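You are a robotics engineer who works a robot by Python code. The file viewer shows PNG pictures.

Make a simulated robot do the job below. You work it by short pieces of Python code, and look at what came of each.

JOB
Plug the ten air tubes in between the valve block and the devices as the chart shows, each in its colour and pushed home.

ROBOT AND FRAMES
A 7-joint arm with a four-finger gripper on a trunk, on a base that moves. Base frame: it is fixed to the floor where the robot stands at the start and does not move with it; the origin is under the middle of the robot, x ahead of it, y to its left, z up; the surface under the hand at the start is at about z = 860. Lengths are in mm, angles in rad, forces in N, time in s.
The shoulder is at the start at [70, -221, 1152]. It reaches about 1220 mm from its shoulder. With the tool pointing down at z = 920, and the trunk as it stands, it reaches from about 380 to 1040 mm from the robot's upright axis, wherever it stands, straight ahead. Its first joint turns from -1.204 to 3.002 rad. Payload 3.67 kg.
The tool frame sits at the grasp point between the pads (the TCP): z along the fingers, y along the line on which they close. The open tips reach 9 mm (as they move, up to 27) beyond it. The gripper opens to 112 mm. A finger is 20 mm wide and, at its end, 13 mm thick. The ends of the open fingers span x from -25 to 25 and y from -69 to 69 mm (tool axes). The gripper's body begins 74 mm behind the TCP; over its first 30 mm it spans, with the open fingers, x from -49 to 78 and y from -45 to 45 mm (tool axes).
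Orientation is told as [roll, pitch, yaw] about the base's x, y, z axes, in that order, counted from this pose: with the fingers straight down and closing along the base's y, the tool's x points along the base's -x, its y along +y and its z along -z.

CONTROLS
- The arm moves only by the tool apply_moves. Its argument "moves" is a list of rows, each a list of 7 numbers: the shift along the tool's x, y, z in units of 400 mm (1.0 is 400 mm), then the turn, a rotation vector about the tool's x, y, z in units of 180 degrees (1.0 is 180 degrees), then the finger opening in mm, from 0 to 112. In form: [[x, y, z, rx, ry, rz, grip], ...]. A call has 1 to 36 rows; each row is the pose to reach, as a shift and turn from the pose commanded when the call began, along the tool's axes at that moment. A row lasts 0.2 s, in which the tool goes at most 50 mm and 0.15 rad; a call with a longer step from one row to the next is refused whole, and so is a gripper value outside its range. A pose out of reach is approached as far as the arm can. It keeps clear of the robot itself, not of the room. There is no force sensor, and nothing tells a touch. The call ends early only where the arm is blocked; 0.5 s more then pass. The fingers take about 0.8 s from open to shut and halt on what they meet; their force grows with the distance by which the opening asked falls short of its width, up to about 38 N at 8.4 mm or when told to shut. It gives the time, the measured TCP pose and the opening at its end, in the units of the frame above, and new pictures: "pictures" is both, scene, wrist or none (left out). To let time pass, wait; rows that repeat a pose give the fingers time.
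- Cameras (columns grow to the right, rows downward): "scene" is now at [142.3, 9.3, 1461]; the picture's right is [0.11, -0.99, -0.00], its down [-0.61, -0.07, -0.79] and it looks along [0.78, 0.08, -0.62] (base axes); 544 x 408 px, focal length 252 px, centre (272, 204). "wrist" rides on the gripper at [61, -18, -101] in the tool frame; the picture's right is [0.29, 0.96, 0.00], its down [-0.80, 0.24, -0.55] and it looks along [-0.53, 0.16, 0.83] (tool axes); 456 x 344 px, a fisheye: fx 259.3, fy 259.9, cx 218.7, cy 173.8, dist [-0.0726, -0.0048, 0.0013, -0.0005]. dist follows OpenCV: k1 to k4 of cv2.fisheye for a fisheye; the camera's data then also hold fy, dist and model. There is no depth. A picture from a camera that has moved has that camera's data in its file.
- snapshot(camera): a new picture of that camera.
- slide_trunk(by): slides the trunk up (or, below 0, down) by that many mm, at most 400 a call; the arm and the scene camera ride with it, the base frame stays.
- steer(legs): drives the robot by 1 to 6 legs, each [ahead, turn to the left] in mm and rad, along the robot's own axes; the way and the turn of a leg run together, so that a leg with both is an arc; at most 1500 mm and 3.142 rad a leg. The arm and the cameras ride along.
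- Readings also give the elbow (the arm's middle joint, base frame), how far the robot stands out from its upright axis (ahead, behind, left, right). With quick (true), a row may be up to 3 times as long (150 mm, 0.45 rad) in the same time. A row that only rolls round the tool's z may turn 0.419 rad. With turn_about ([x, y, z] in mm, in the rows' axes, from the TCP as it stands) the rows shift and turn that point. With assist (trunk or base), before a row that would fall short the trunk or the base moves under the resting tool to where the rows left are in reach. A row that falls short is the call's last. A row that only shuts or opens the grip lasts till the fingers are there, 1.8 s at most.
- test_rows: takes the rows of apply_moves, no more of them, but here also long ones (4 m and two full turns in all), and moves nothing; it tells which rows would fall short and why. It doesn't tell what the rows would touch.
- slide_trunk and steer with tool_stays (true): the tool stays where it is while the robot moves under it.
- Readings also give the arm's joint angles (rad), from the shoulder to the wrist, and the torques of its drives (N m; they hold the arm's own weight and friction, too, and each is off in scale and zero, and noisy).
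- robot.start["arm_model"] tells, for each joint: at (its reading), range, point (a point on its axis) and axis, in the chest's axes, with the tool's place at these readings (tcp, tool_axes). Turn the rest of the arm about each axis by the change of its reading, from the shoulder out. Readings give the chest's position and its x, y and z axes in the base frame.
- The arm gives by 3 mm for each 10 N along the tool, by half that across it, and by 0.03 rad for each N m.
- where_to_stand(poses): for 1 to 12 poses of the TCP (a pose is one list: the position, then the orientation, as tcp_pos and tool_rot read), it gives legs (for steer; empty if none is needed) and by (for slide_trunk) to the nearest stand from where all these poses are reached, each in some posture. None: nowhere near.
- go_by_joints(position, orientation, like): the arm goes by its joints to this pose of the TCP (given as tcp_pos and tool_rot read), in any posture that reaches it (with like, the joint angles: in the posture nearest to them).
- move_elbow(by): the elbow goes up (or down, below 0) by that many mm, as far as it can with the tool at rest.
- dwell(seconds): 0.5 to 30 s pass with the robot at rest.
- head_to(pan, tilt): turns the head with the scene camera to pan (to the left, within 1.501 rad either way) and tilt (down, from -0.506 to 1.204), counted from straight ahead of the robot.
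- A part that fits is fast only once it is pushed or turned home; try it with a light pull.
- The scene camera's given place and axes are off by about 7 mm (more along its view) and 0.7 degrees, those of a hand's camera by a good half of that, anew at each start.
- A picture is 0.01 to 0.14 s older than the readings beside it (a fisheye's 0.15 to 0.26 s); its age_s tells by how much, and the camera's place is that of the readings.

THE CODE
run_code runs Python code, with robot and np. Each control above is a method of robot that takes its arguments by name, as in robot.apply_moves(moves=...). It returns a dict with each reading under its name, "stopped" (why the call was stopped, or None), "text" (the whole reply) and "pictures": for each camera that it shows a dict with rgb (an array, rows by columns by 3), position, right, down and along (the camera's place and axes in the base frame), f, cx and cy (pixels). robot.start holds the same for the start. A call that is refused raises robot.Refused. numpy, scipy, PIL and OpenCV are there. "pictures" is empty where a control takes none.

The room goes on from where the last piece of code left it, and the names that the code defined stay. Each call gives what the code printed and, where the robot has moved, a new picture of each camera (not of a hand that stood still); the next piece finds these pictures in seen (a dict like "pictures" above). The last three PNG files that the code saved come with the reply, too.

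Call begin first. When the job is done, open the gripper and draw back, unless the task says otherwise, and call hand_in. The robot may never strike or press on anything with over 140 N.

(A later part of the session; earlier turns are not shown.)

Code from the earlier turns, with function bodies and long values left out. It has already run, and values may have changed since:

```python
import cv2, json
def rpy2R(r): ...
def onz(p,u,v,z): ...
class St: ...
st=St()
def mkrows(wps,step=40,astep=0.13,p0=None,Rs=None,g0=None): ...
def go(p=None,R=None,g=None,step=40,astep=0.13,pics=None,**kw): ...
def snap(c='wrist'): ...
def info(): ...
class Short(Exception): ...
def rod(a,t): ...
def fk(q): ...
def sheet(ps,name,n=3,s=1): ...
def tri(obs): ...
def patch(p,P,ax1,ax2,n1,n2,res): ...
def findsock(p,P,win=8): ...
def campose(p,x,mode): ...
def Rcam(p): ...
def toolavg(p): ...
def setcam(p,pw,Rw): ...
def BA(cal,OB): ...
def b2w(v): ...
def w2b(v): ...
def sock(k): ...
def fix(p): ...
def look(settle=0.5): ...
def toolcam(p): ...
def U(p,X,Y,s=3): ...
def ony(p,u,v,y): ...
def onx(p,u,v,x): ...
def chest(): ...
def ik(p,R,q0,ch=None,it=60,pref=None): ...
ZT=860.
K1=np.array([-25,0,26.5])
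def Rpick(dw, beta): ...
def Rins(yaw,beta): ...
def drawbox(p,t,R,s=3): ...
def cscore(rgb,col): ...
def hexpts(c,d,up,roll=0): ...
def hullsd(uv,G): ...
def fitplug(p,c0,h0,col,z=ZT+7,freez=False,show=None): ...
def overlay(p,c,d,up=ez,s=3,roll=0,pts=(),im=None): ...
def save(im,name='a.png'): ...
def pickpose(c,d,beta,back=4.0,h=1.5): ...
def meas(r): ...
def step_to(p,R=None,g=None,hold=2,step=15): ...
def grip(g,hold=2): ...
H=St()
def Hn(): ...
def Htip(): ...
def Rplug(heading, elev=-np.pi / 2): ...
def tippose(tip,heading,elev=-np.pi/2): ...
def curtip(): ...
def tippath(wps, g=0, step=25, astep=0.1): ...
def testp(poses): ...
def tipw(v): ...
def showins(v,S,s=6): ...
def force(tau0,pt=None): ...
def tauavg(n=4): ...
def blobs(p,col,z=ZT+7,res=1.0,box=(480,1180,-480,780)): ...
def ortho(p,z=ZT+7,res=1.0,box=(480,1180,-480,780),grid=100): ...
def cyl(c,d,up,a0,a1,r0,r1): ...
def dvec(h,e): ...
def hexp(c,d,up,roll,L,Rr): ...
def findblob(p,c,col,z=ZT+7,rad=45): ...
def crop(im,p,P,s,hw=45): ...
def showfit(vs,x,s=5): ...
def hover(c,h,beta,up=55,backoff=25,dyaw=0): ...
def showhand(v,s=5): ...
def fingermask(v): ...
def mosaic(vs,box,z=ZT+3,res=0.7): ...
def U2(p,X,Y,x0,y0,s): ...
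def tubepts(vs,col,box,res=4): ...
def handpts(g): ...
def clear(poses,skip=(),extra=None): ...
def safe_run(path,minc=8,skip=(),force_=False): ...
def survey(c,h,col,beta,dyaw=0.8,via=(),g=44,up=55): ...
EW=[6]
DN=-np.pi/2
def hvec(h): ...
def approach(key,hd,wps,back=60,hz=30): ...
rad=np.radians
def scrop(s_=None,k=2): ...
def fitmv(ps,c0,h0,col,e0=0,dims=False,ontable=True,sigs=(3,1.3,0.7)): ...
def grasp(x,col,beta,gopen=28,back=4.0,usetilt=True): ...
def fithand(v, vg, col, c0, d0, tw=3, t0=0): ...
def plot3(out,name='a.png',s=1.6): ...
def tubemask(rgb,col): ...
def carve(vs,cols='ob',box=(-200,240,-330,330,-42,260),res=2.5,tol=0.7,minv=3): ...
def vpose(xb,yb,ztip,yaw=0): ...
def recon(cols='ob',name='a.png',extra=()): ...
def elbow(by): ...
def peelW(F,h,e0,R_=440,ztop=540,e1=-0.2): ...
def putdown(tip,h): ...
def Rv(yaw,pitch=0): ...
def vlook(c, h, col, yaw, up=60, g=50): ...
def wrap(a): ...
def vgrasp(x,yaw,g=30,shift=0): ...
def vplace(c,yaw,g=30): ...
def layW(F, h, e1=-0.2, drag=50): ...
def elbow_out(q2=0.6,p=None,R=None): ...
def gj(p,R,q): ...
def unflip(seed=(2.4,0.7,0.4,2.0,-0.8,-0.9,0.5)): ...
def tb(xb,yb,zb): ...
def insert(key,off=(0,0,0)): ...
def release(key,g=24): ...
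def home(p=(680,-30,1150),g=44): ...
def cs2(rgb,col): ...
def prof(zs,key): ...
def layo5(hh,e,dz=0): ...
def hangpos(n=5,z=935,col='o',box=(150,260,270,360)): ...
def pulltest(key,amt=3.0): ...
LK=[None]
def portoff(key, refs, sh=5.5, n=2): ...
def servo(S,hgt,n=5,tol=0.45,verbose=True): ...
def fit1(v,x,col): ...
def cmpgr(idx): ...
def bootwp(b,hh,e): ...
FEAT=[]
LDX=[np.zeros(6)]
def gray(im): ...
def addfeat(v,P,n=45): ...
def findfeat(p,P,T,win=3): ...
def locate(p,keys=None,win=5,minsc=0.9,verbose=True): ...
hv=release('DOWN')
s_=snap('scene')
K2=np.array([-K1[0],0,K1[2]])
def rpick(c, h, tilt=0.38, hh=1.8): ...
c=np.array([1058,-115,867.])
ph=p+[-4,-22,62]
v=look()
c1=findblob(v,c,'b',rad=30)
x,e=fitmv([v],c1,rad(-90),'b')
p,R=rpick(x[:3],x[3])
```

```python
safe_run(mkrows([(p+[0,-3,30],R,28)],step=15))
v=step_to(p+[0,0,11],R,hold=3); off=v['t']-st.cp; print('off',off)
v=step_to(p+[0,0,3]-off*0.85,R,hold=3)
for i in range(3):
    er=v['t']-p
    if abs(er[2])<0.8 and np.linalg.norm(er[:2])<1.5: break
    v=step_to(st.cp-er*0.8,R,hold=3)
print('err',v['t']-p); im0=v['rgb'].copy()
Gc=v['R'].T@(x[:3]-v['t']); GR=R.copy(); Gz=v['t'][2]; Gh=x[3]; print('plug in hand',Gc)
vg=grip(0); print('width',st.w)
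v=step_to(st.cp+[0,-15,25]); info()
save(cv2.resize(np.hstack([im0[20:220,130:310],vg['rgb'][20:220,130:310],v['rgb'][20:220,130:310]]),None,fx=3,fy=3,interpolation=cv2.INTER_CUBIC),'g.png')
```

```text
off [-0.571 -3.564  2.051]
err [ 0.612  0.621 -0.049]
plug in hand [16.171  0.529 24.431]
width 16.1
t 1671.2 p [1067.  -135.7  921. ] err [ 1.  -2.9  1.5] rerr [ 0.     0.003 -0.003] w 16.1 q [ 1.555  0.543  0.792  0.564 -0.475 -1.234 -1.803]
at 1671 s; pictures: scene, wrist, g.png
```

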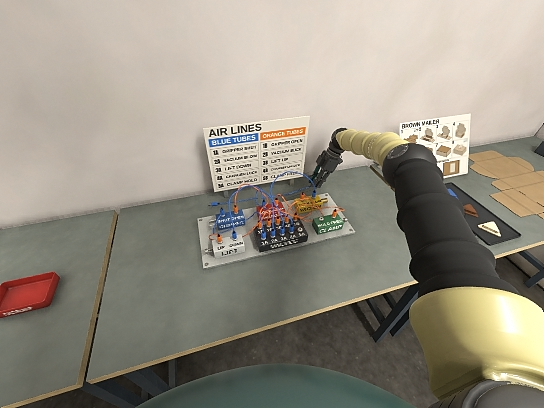

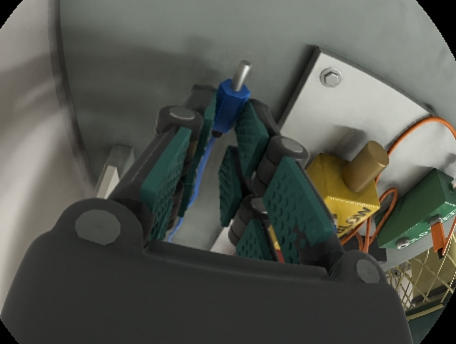

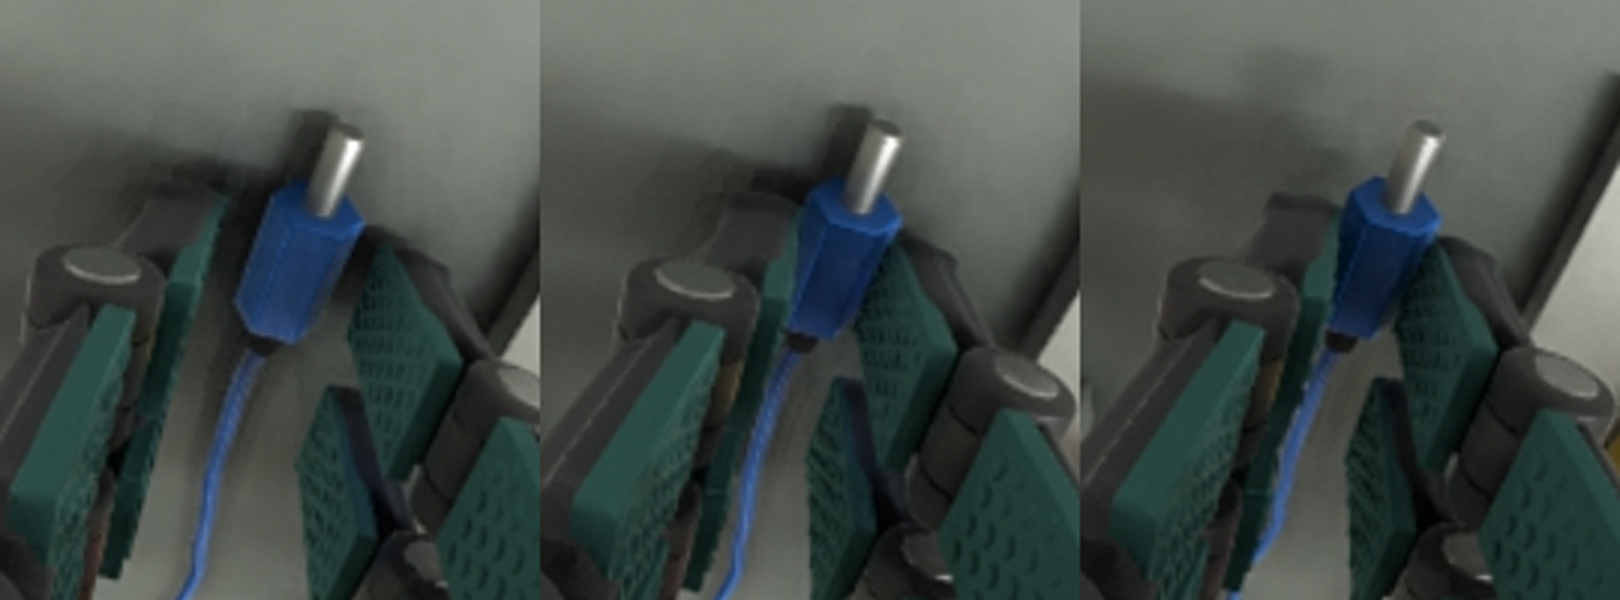

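```python
Rt=lambda t,hh=Gh: rpy2R([0,-t,hh+np.pi])
P1=[((1062,-230,945),Rt(0.1),0),((1050,-300,1010),Rt(-0.15),0),((1040,-340,1110),Rt(-0.3),0)]
P2=[((1025,-345,1230),Rt(-0.3),0),((1000,-340,1330),Rt(-0.2),0),((950,-320,1400),Rt(0),0)]
print(testp(mkrows(P1+P2)),clear(mkrows(P1+P2)))
safe_run(mkrows(P1,step=15))
v=look(); s_=snap('scene'); info()
save(cv2.resize(s_['rgb'],None,fx=2,fy=2,interpolation=cv2.INTER_CUBIC),'a.png')
```

```text
every row is in reach {'plate': 28.0, 'table': 35.5}
t 1677.0 p [1038.5 -343.  1111. ] err [-1.5 -3.   1. ] rerr [ 0.001 -0.002 -0.001] w 16.1 q [ 1.929  0.581  0.384  0.745 -0.913 -1.203 -1.632]
at 1677 s; pictures: scene, wrist, a.png
```

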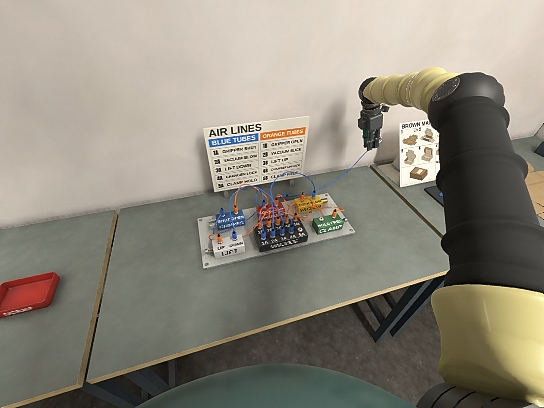

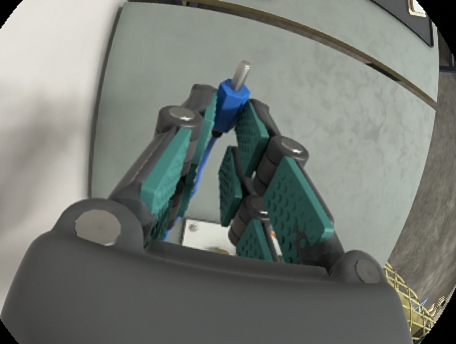

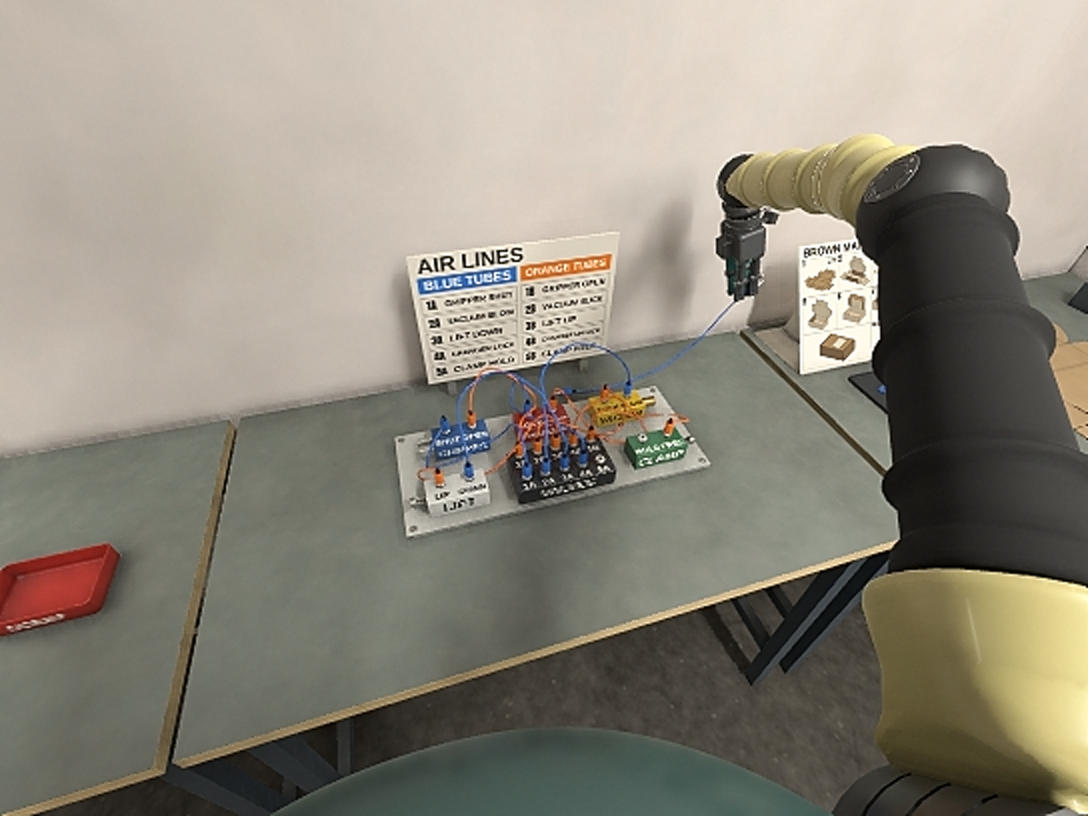

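```python
P2=[((1045,-360,1230),Rt(-0.3),0),((1040,-365,1320),Rt(-0.3),0)]
P3=[((1030,-360,1360),Rt(-0.3),0),((1015,-340,1395),Rt(-0.25),0),((990,-335,1425),Rt(-0.2),0)]
print(testp(mkrows(P2+P3)))
safe_run(mkrows(P2,step=12)); safe_run(mkrows(P3,step=6))
robot.dwell(seconds=15)
s_=snap('scene'); info()
save(cv2.resize(s_['rgb'],None,fx=2,fy=2,interpolation=cv2.INTER_CUBIC),'a.png')
```

```text
every row is in reach
t 1687.2 p [ 989.  -337.  1427.7] err [-1.  -2.   2.7] rerr [ 0.     0.003 -0.005] w 16.1 q [ 2.244  0.578  0.435  0.646 -0.894 -1.609 -1.775]
at 1702 s; pictures: scene, wrist, a.png
```

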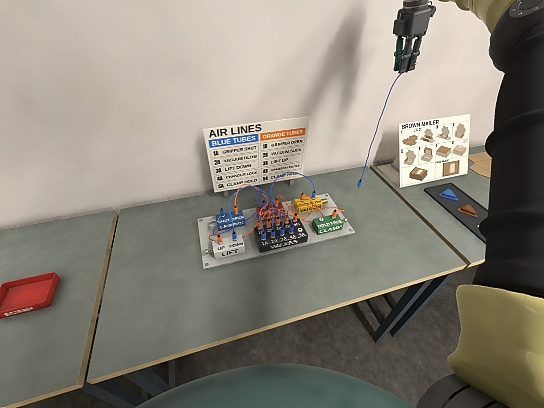

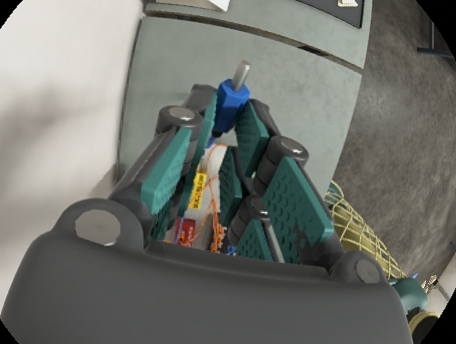

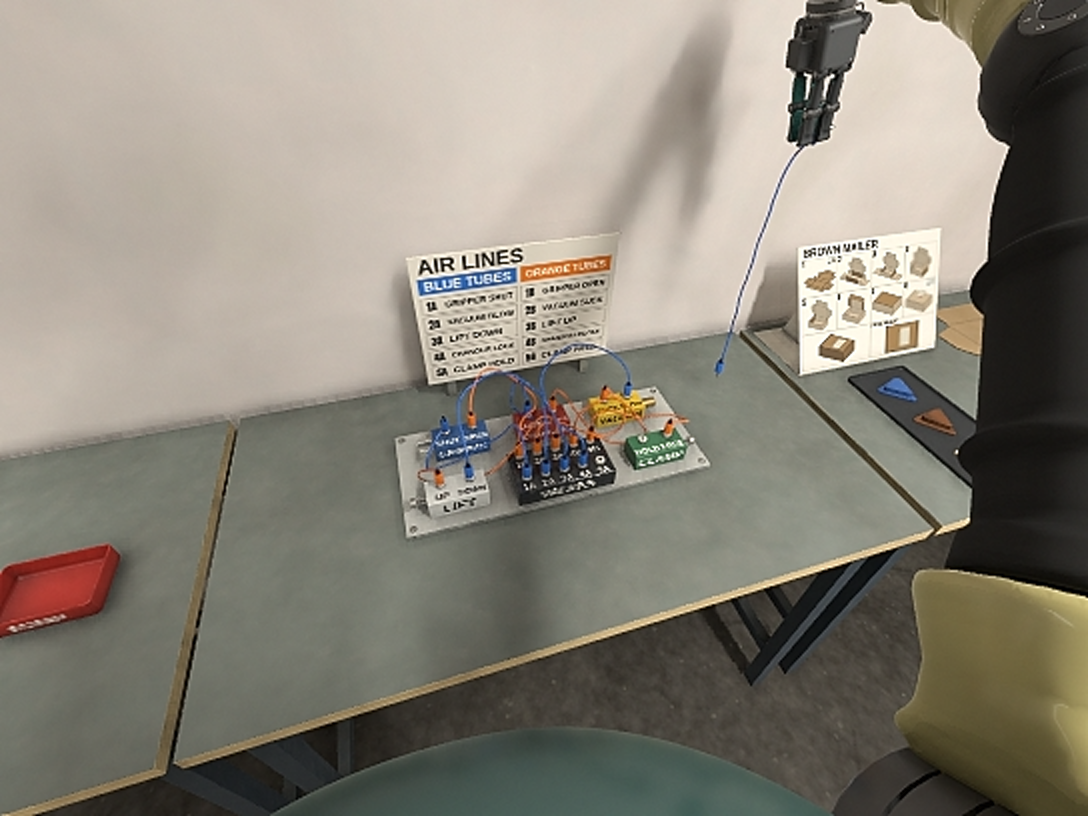

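```python
for z in (905,920,935): print(z,onz(s_,359,188,z).round(0))
hh=rad(-90)
Pc=[((760,-340,1425),Rt(-0.3,hh),0),((660,-230,1425),Rt(-0.3,hh),0),((650,140,1415),Rt(-0.3,hh),0)]
Pl=[((650,120,1372),Rt(-0.3,hh),0),((650,60,1335),Rt(-0.3,hh),0),((650,-40,1290),Rt(-0.3,hh),0),((650,-140,1225),Rt(-0.25,hh),0),((650,-230,1130),Rt(-0.1,hh),0),((650,-290,1020),Rt(0.1,hh),0),((650,-335,925),Rt(0.38,hh),0)]
print(testp(mkrows(Pc+Pl,step=48)))
```

```text
905 [ 990. -293.  905.]
920 [ 974. -281.  920.]
935 [ 959. -269.  935.]
every row is in reach
at 1702 s; pictures: scene, wrist
```

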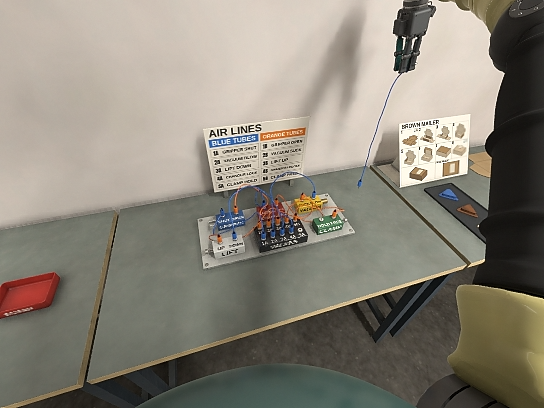

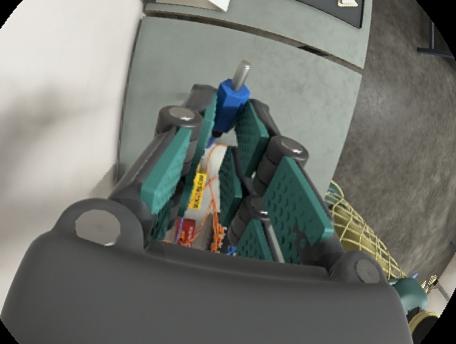

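```python
safe_run(mkrows(Pc,step=14)); robot.dwell(seconds=14)
s0=snap('scene')
safe_run(mkrows(Pl,step=14))
s_=snap('scene'); info()
save(np.hstack([s0['rgb'],s_['rgb']]),'a.png'); save(ortho(s_,res=1.2),'b.png')
```

```text
t 1742.7 p [ 649.  -333.4  927.4] err [-1.   1.6  2.4] rerr [-0.009 -0.003 -0.003] w 16.1 q [ 2.545  1.588  0.26   1.693 -1.251 -1.208 -1.56 ]
at 1743 s; pictures: scene, wrist, a.png, b.png
```

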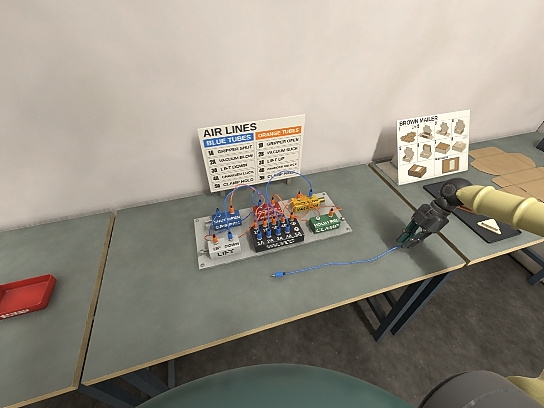

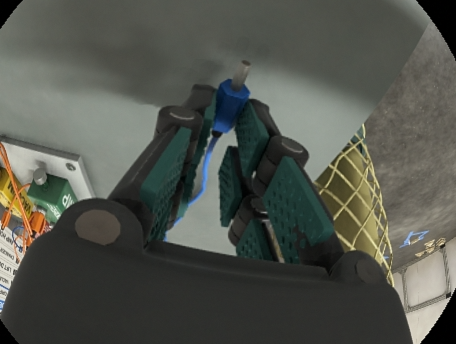

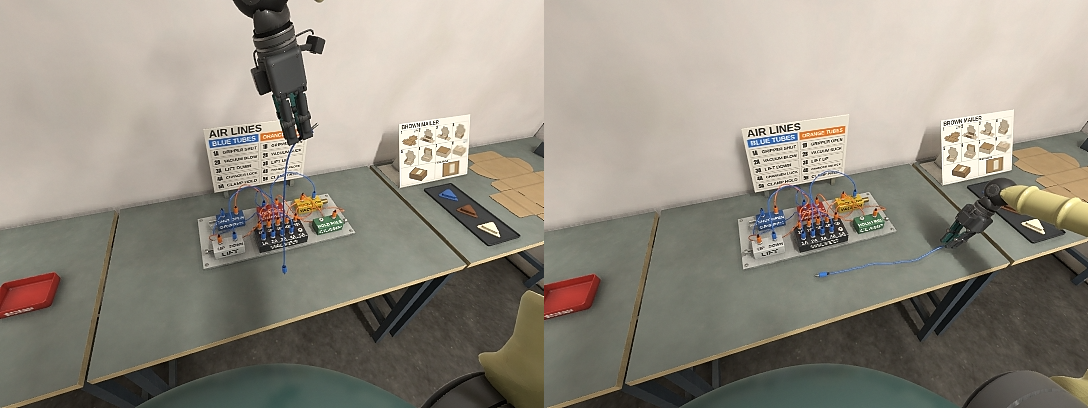

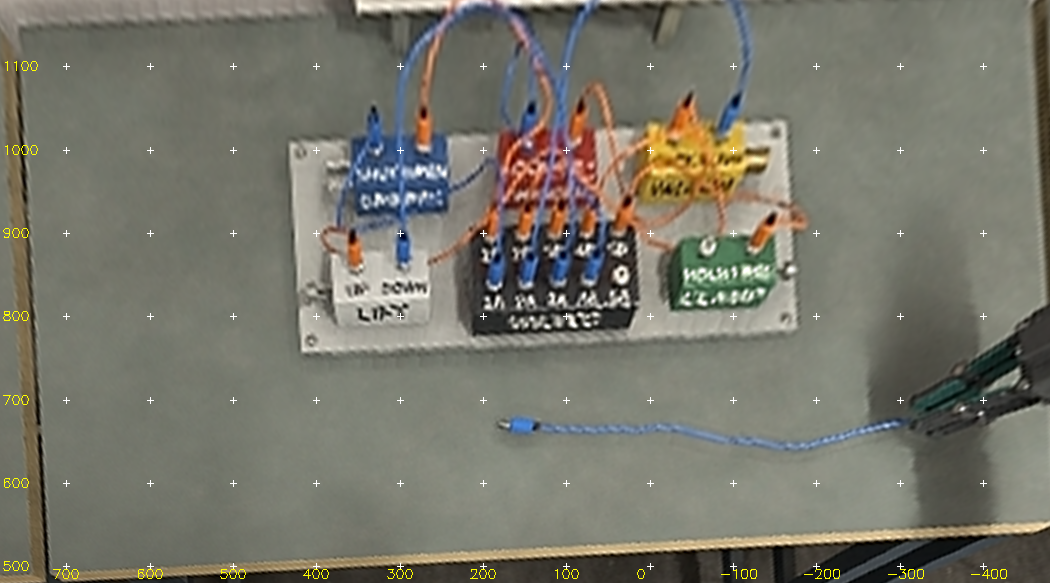

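```python
print(st.r['elbow'],Gz)
v=step_to((650,-338,Gz+8),hold=3); er=v['t'][2]-(Gz+8); print(er)
v=step_to((650,-340,Gz+1.0-er),hold=3); print(v['t'][2]-Gz)
grip(32); go(st.cp+[0,-10,80],g=32,step=20)
home(); elbow(300)
beta=rad(27.5)
x=survey((662,140),rad(90),'b',beta,dyaw=0.0-0.6)
info(); print(st.r['elbow'])
```

```text
[194.8, -417.2, 1303.3] 895.6340767330751
1.6346424219733535
1.3403042512254615
elbow [407.6, -9.6, 1768.3] None [ 2.704  0.201 -0.169  2.149 -0.218 -0.538 -0.035]
blob [661.031 134.638 867.   ]
fit [660.747 134.168 867.012   1.514   0.     -0.   ] 0.09
grasp clearance {'table': 1.5} every row is in reach
t 1764.0 p [653.7  92.  952.8] err [ 1.9 -1.3  1.9] rerr [-0.006  0.004 -0.005] w 43.7 q [ 2.07   0.986  0.267  2.044  0.44  -0.567  0.623]
[441.8, -323.7, 1435.3]
at 1764 s; pictures: scene, wrist, a.png
```

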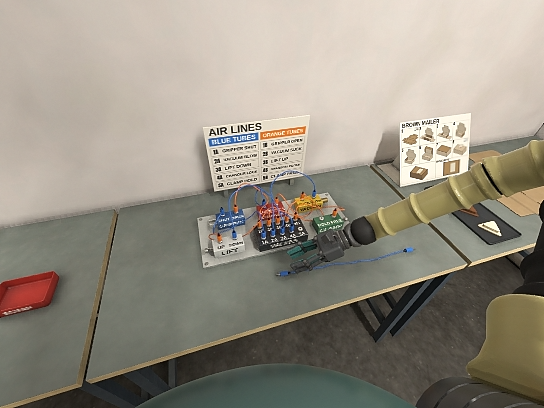

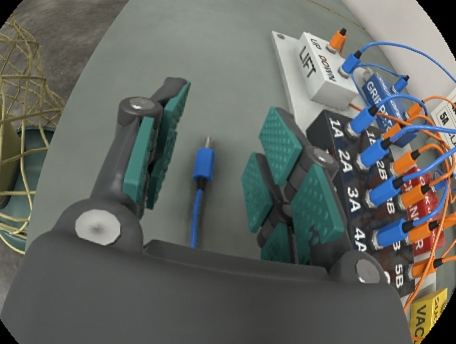

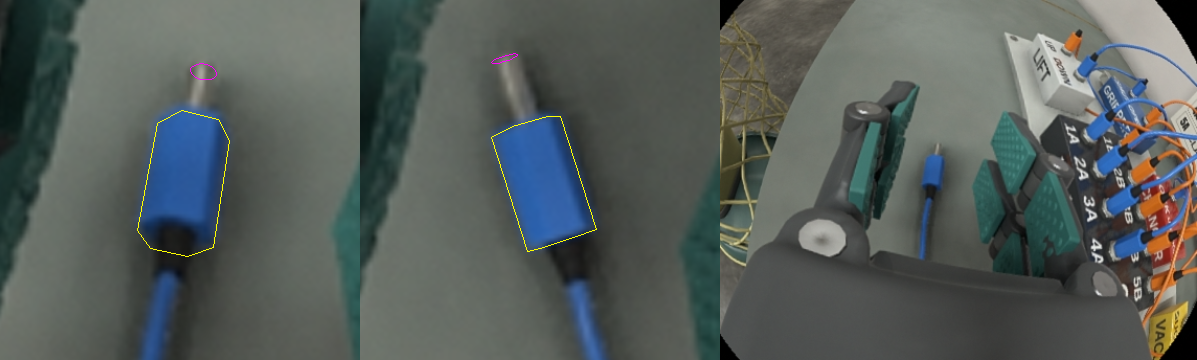

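```python
v=grasp(x,'b',beta,gopen=28,back=4.0,usetilt=True); info(); print(H.c,H.d,np.degrees(H.h), st.r['elbow'])
cmpgr([-7,-5,-3,-1])
h=H.h
safe_run(tippath([(curtip(),h,0),((665,130,950),rad(100),-0.3),((685,85,1000),rad(130),-0.85)],step=18))
v=look(); s_=snap('scene')
save(np.hstack([cv2.resize(s_['rgb'][130:350,170:470],None,fx=3,fy=3,interpolation=cv2.INTER_CUBIC),cv2.resize(v['rgb'],(875,660))]),'b.png')
```

```text
clearance {}
fit [660.39  134.997 866.962   1.523   0.      0.015] 0.08 off [ 1.076 -0.545  0.44 ]
fit [660.761 134.119 867.22    1.515   0.001  -0.04 ] 0.092 err [-0.539 -0.096 -0.432] free tilt 0.042 F [ 0.7 -2.2  2.8]
in hand [-18.081   0.891  26.631] [0.464 0.    0.886]
width 16.0
t 1769.6 p [657.2 119.3 921.8] err [ 0.4 -1.6  0.8] rerr [-0.001  0.002 -0.008] w 16.0 q [ 1.943  0.944  0.363  2.009  0.471 -0.55   0.572]
[-18.081  -0.3    26.631] [0.464 0.    0.886] 86.80608269746158 [469.8, -308.4, 1405.0]
at 1774 s; pictures: scene, wrist, g.png, a.png, b.png
```

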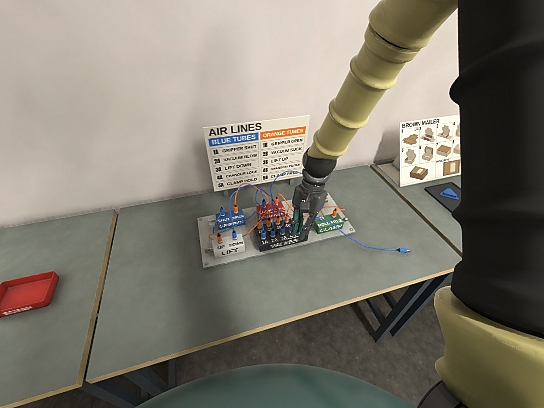

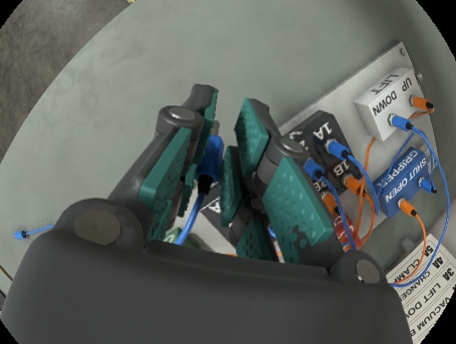

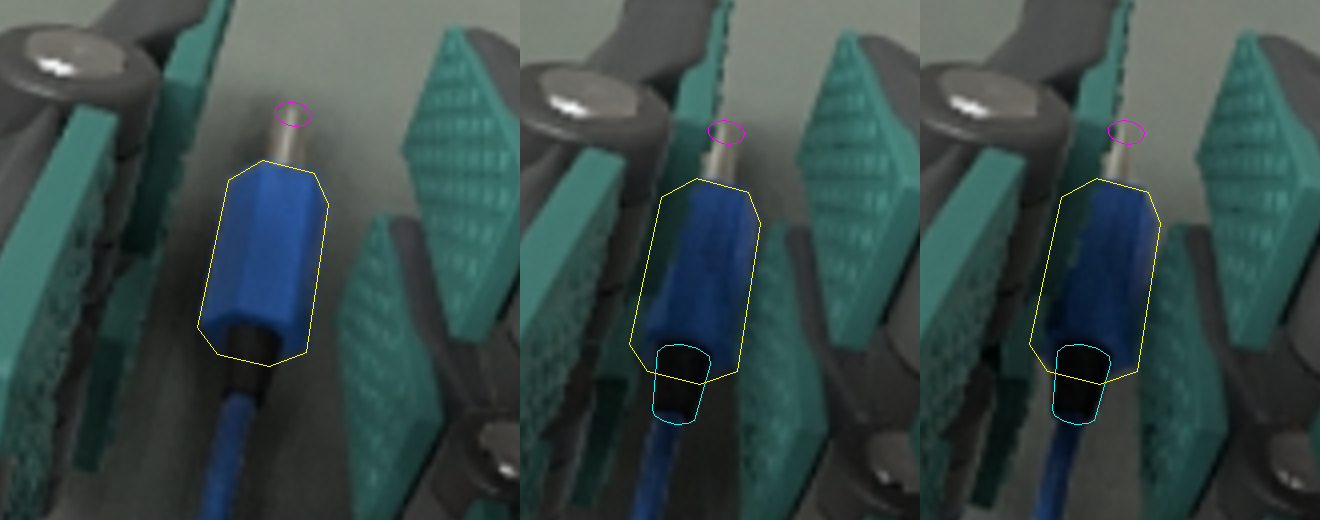

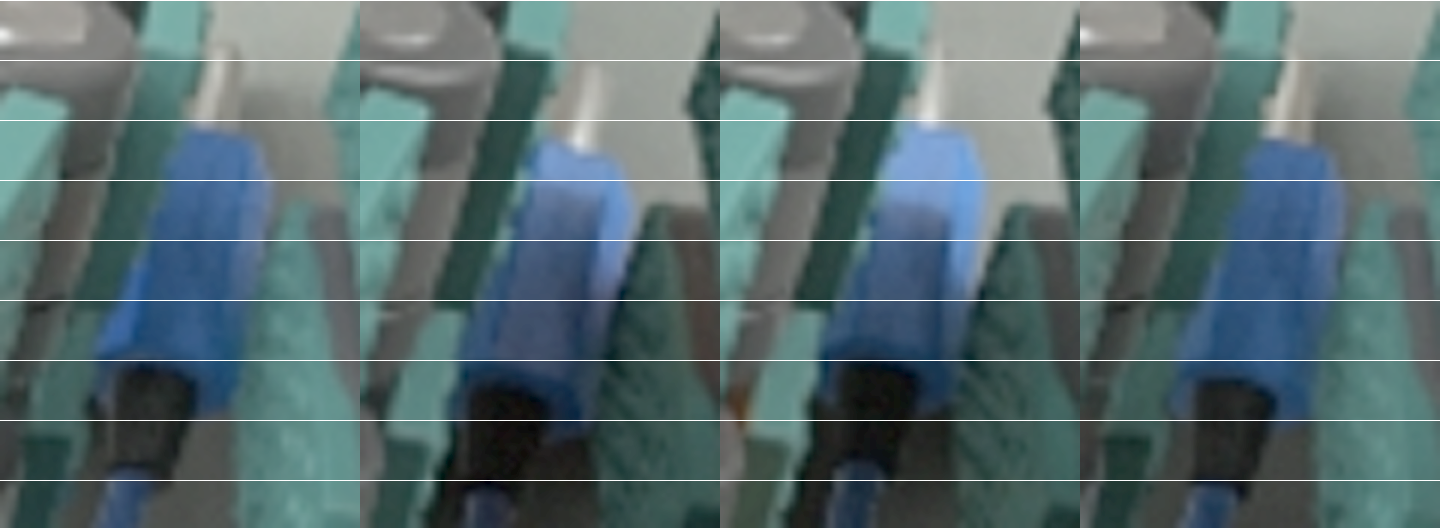

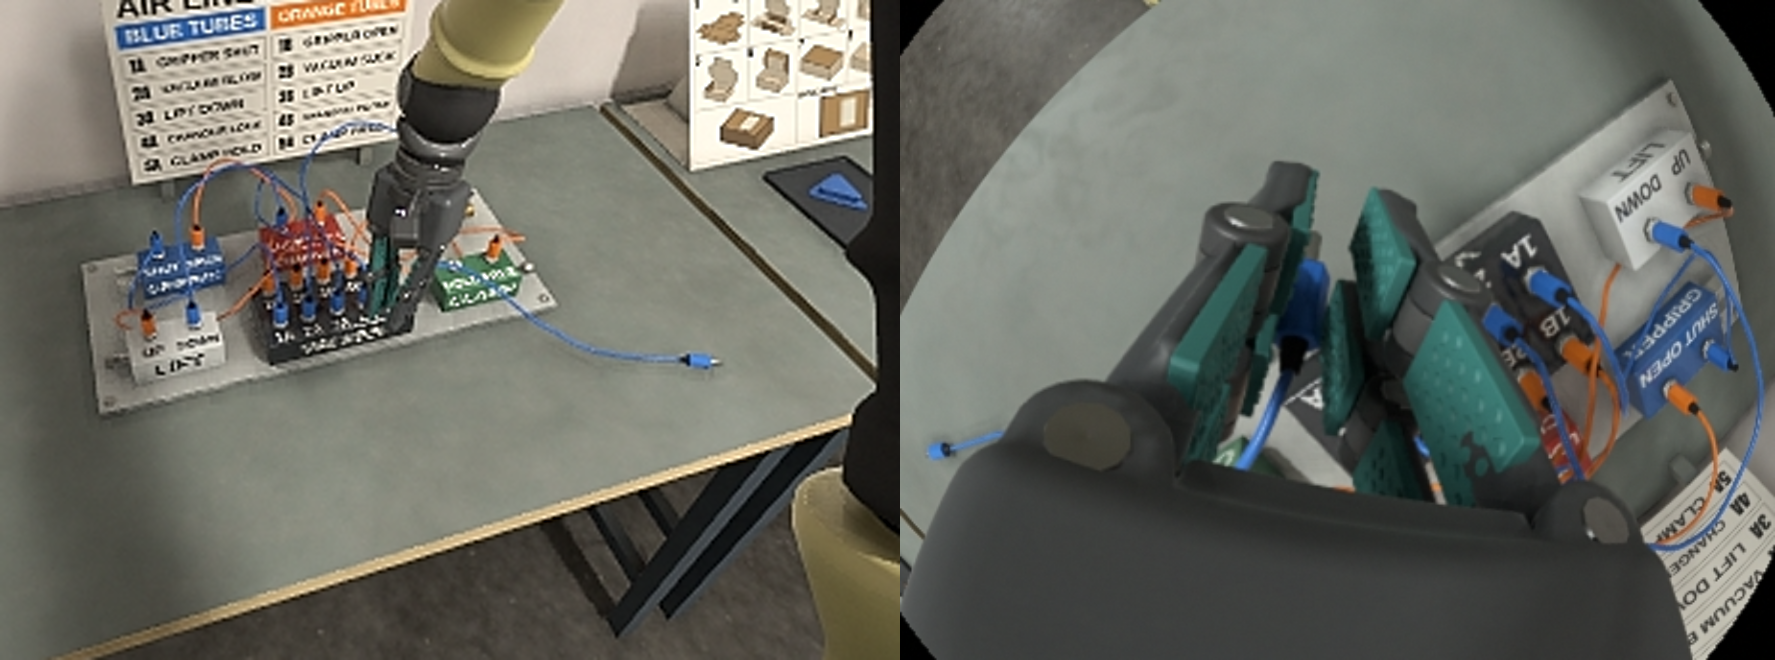

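```python
H.c=np.array([-18.05,-0.3,26.9])
hd=rad(183); S=sock('5A')
v=approach('5A',hd,[(curtip(),rad(130),-0.85),((710,45,995),rad(162),-1.35),(S+hvec(hd)*60+[0,0,52],hd,DN)],back=35,hz=36)
im=cv2.imread('a.png')
off=portoff('5A',['HOLD'],sh=4.5); print(off)
save(im[...,::-1].copy(),'b.png')
```

```text
locate ['5A', 'HOLD'] dx [ 0.5  0.8 -0.5] [ 0.001  0.    -0.   ] px 0.01
t 1778.2 p [774.7  27.6 975.9] err [ 1.  -3.7  1.3] rerr [-0.     0.002 -0.003] w 16.0 q [ 2.293  0.042 -0.155  2.15  -0.45   0.368  0.314]
tip-sock [ 1.7   -2.969 12.452]
home clearance {'p4A': 6.2, 'valves': 9.8, 'p3A': 38.1, 'plate': 39.1} open {'p4A': 2.2, 'valves': 9.8, 'p3A': 34.6, 'plate': 39.1}
5A [ 0.22 -0.09  0.  ] 0.958 n 1
5A [ 0.2  -0.09  0.  ] 0.959 n 1
[ 0.209 -0.086  0.   ]
at 1781 s; pictures: scene, wrist, a.png, b.png
```

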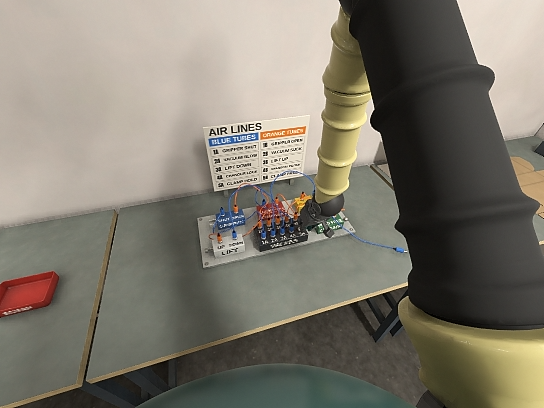

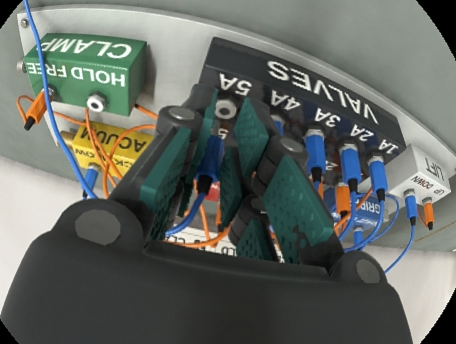

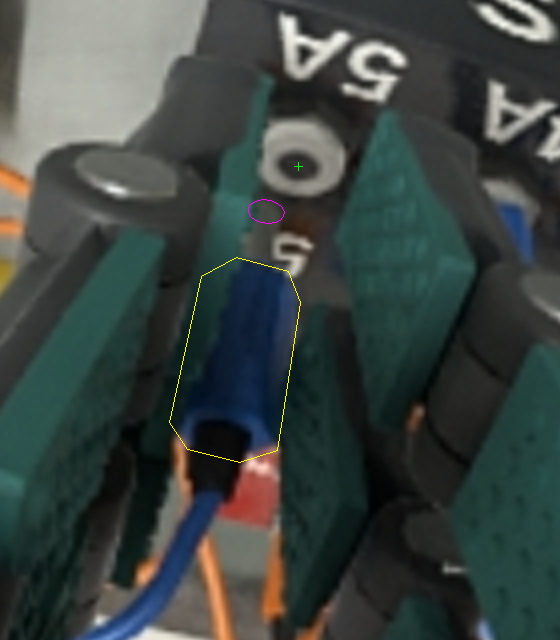

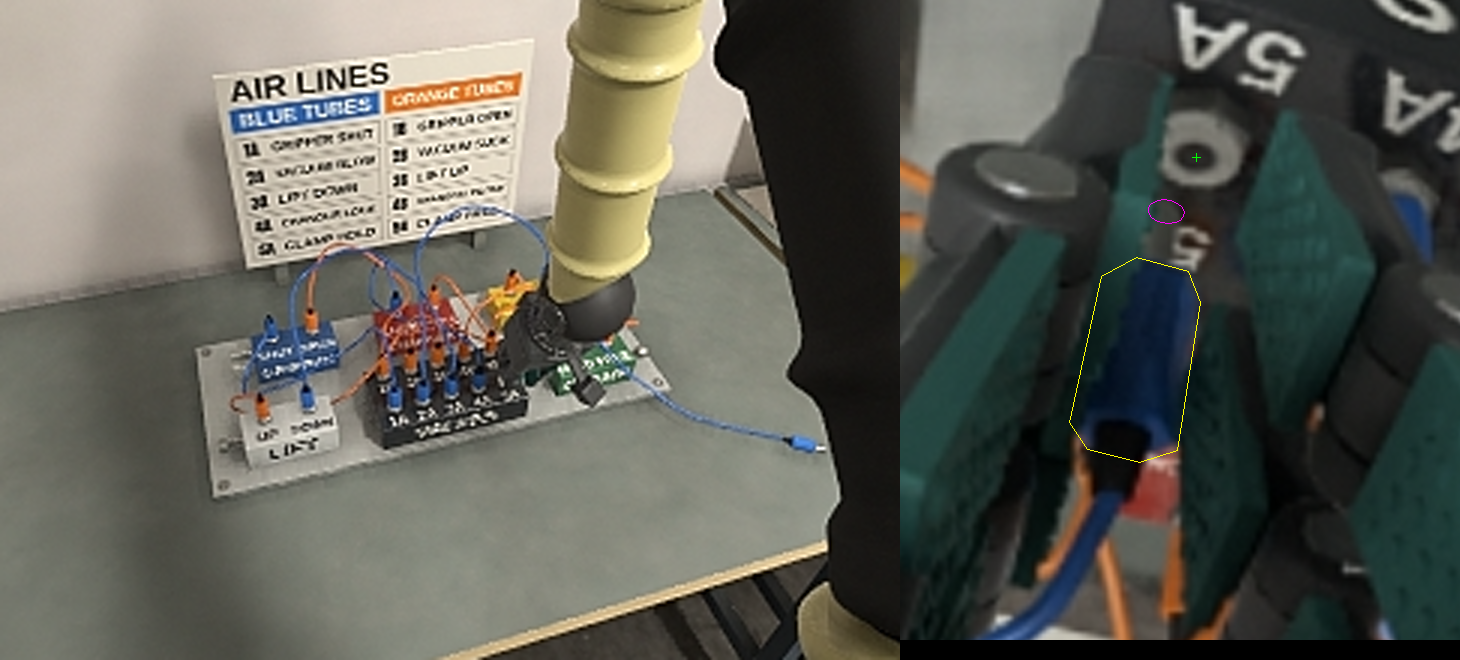

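```python
LK[0]=['HOLD']
ok=insert('5A',off=off); info()
```

```text
[-0.1 -3.9  8.7] [-0.3  0.   1.5] [-0.3  0.2  1.5] [-0.8  0.   0.6] [-0.8  0.   0.6] [-0.4  0.7 -0.3] [-0.2  0.4 -0.7]
servo 1 [-0.2  0.4 -0.7]
2.3/0N -0.9/1N -1.2/2N -5.1/4N -9.0/2N -10.9/7N -15.4/7N -14.8/12N -15.6/20N -17.4/19N -20.5/19N | tip [  1.2   0.4 -20.5] w 16.0 n 1
NOT OK
t 1801.3 p [775.1  31.3 941.7] err [ 1.2 -1.3  0.4] rerr [0.001 0.    0.   ] w 16.0 q [ 2.22   0.016 -0.162  2.126 -0.445  0.419  0.333]
at 1801 s; pictures: scene, wrist, i.png
```

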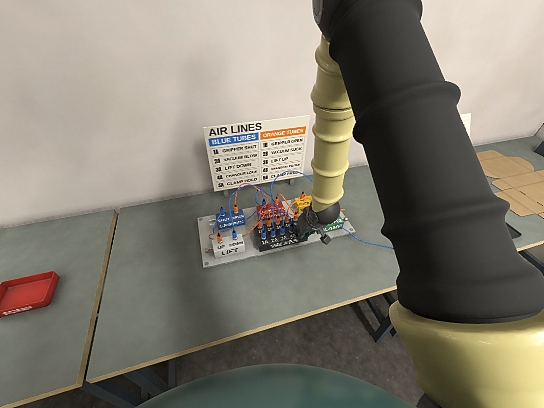

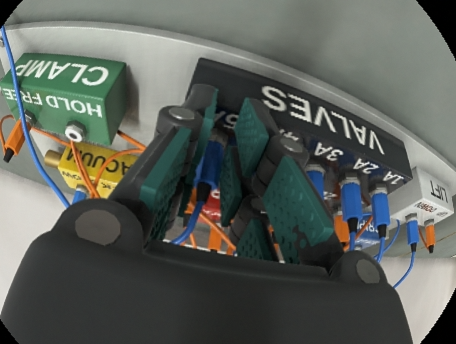

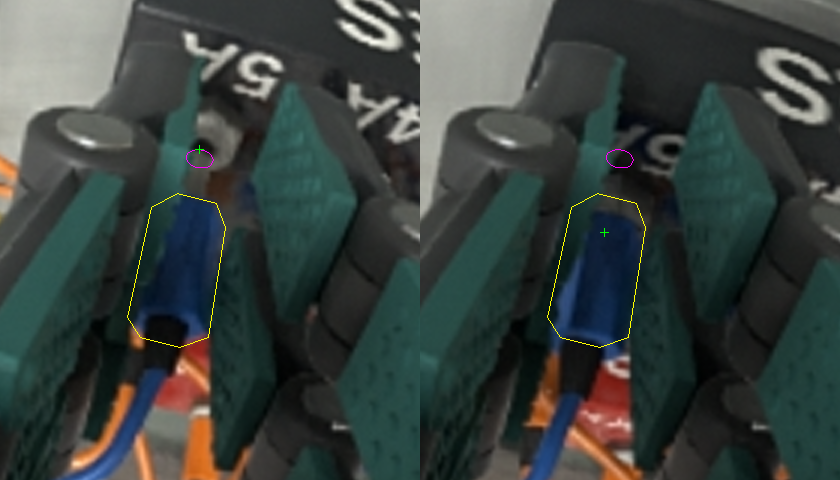

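```python
v=prof((-20.5,-18,-20.5,-24,-28,-21.5),'5A')
hv=release('5A',g=22); go(st.cp+hv*50+[0,0,20],step=12); go(st.cp+hv*40+[0,0,110]); LK[0]=None; LDX[0]=np.zeros(6)
home()
s_=snap('scene'); info()
save(scrop(s_,4),'a.png'); save(ortho(s_,res=1.2),'b.png')
```

```text
-20.5:-20.4/-2N -18:-20.6/-7N -20.5:-20.6/-6N -24:-20.3/4N -28:-20.7/10N -21.5:-20.7/-2N
t 1813.9 p [ 679.4  -32.8 1150.9] err [-0.6 -2.8  0.9] rerr [-0.001  0.007  0.   ] w 43.7 q [ 2.724  0.358 -0.084  2.15  -0.534 -0.595  0.241]
at 1814 s; pictures: scene, wrist, i.png, a.png, b.png
```

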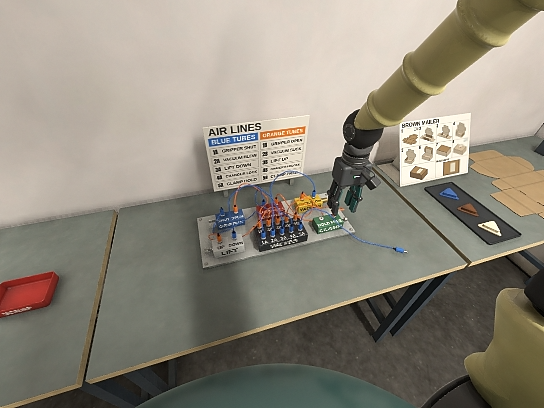

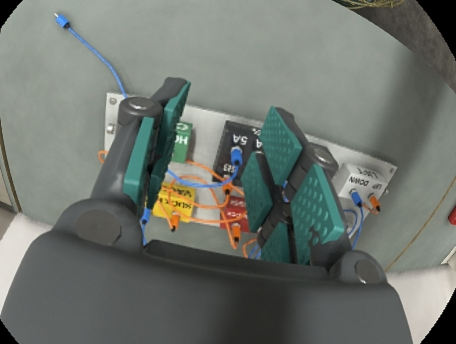

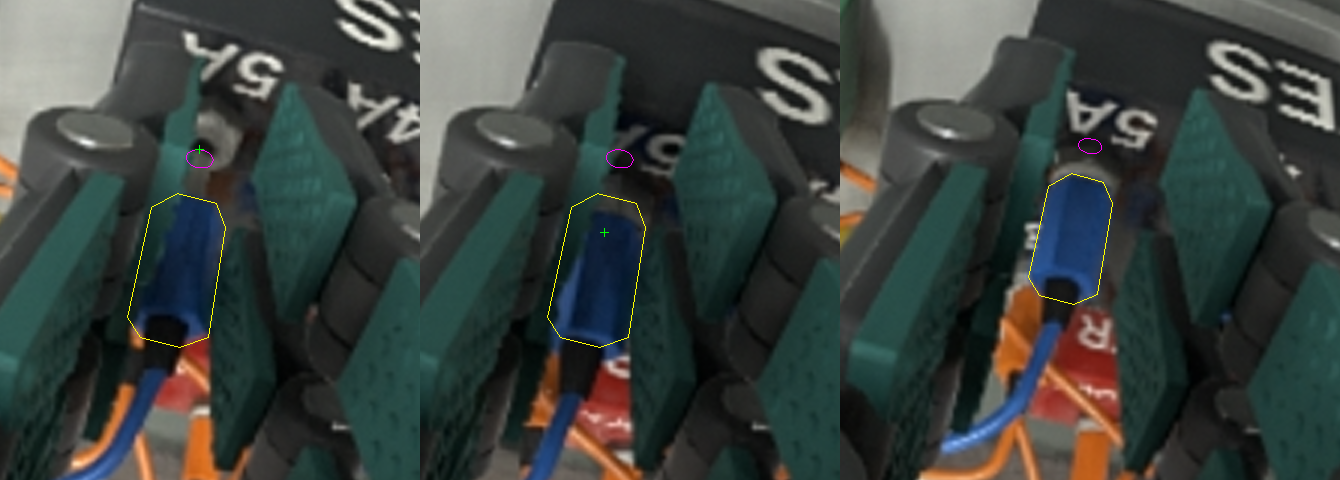

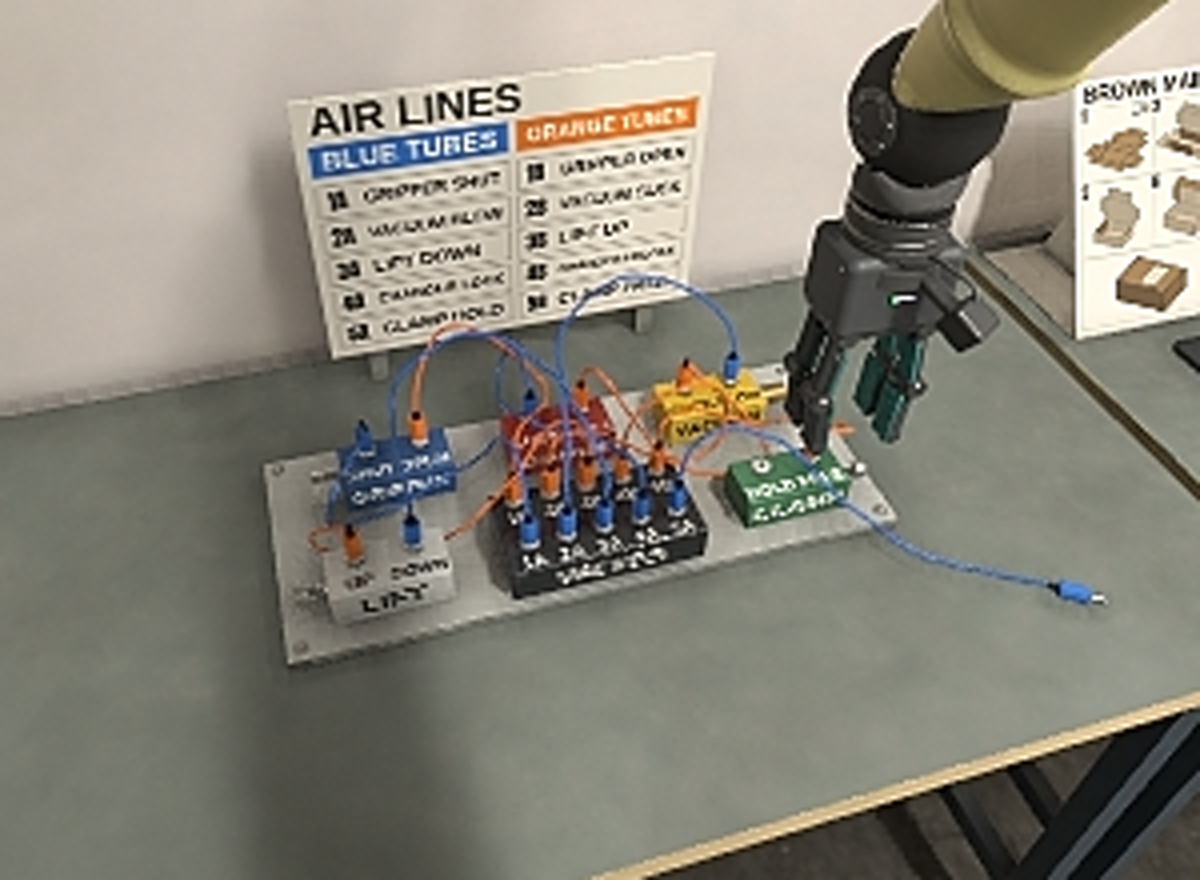

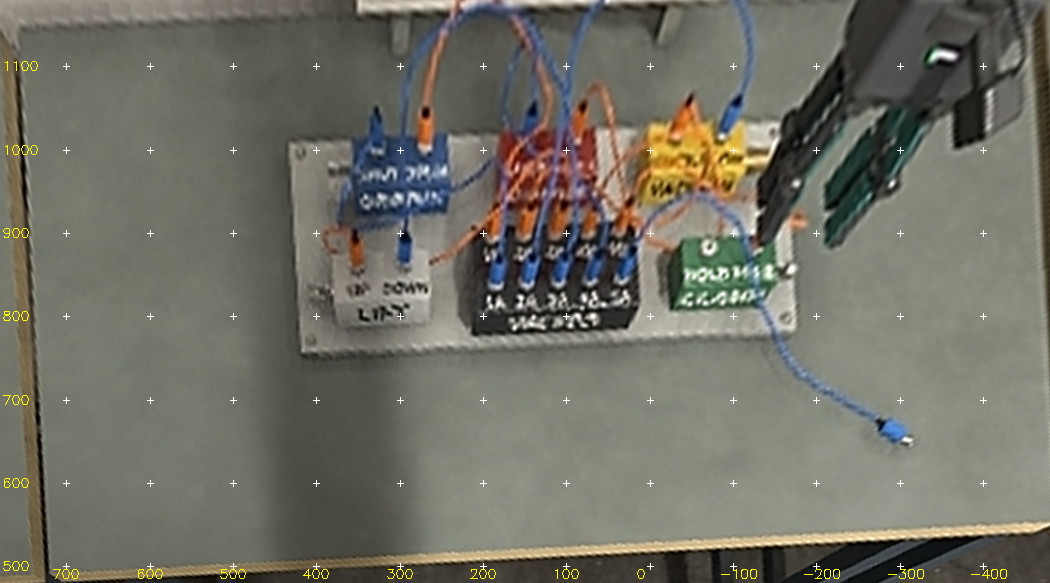

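```python
beta=rad(28)
x=survey((655,-307),rad(-122),'b',beta,dyaw=0.6)
info(); print(st.r['elbow'])
```

```text
blob [ 656.711 -316.202  867.   ]
fit [ 657.525 -315.45   866.982   -2.161    0.      -0.049] 0.083
grasp clearance {'table': 1.5, 'pFREE': 22.4} every row is in reach
t 1821.0 p [ 685.9 -287.2  954.3] err [ 0.5 -2.4  3.3] rerr [-0.002 -0.002 -0.004] w 43.7 q [ 1.986  0.201 -0.262  1.667 -1.028 -1.07  -0.398]
[639.2, -6.8, 1497.6]
at 1821 s; pictures: scene, wrist, a.png
```

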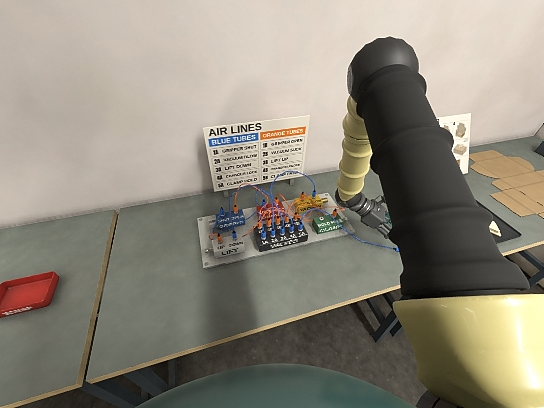

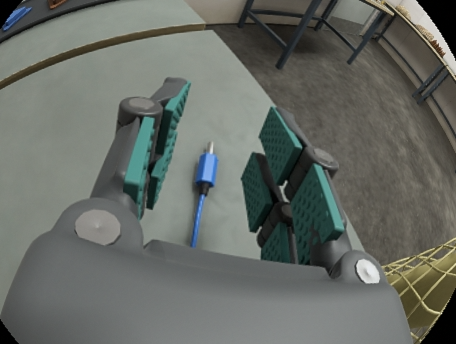

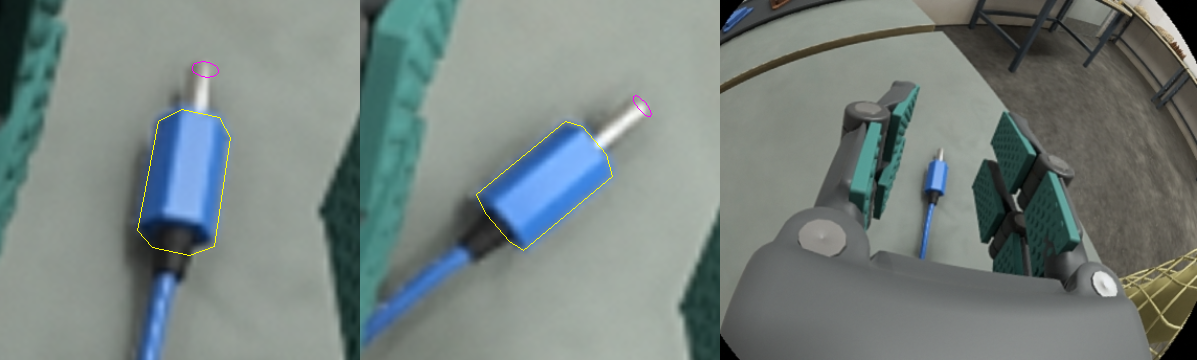

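```python
v=grasp(x,'b',beta,gopen=28,back=4.0,usetilt=True); info(); print(H.c,H.d,np.degrees(H.h), st.r['elbow'])
cmpgr([-8,-6,-4,-1])
h=H.h
W=[(curtip(),h,0),bootwp((672,-295,985),h,-0.2),bootwp((690,-295,1075),h,-0.45),bootwp((740,-265,1180),h,-0.8),bootwp((860,-265,1180),h,-1.15),bootwp((960,-235,1160),h,-1.45),bootwp((1010,-255,1070),h,DN)]
pa=tippath(W,step=18); print(testp(pa),clear(pa))
safe_run(pa)
v=look(); s_=snap('scene'); info()
save(np.hstack([cv2.resize(s_['rgb'][110:330,170:470],None,fx=3,fy=3,interpolation=cv2.INTER_CUBIC),cv2.resize(v['rgb'],(875,660))]),'b.png')
```

```text
clearance {'pFREE': 22.5}
fit [ 657.57  -315.77   867.223   -2.161    0.001   -0.062] 0.081 off [ 0.178 -1.783  1.593]
fit height 868.2 put back on the table
fit [ 657.091 -316.046  867.309   -2.163    0.001   -0.02 ] 0.107 err [ 0.396 -0.017  0.376] free tilt 0.051 F [0.5 0.5 0.7]
in hand [-18.086   0.576  28.147] [ 0.47  -0.002  0.883]
width 15.9
t 1829.4 p [ 666.7 -302.2  921.4] err [-0.1 -1.4  3. ] rerr [ 0.    -0.002 -0.003] w 15.9 q [ 1.934  0.215 -0.278  1.67  -1.058 -1.018 -0.36 ]
[-18.086  -0.3    28.147] [0.47  0.    0.883] -123.9159559486593 [649.0, -14.5, 1469.0]
every row is in reach {}
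t 1839.4 p [ 992.2 -282.5 1067.7] err [-1.3 -3.4  3.4] rerr [-0.005  0.004 -0.003] w 15.9 q [ 2.012  0.852  0.459  1.025 -0.335 -0.977 -1.386]
at 1839 s; pictures: scene, wrist, g.png, a.png, b.png
```

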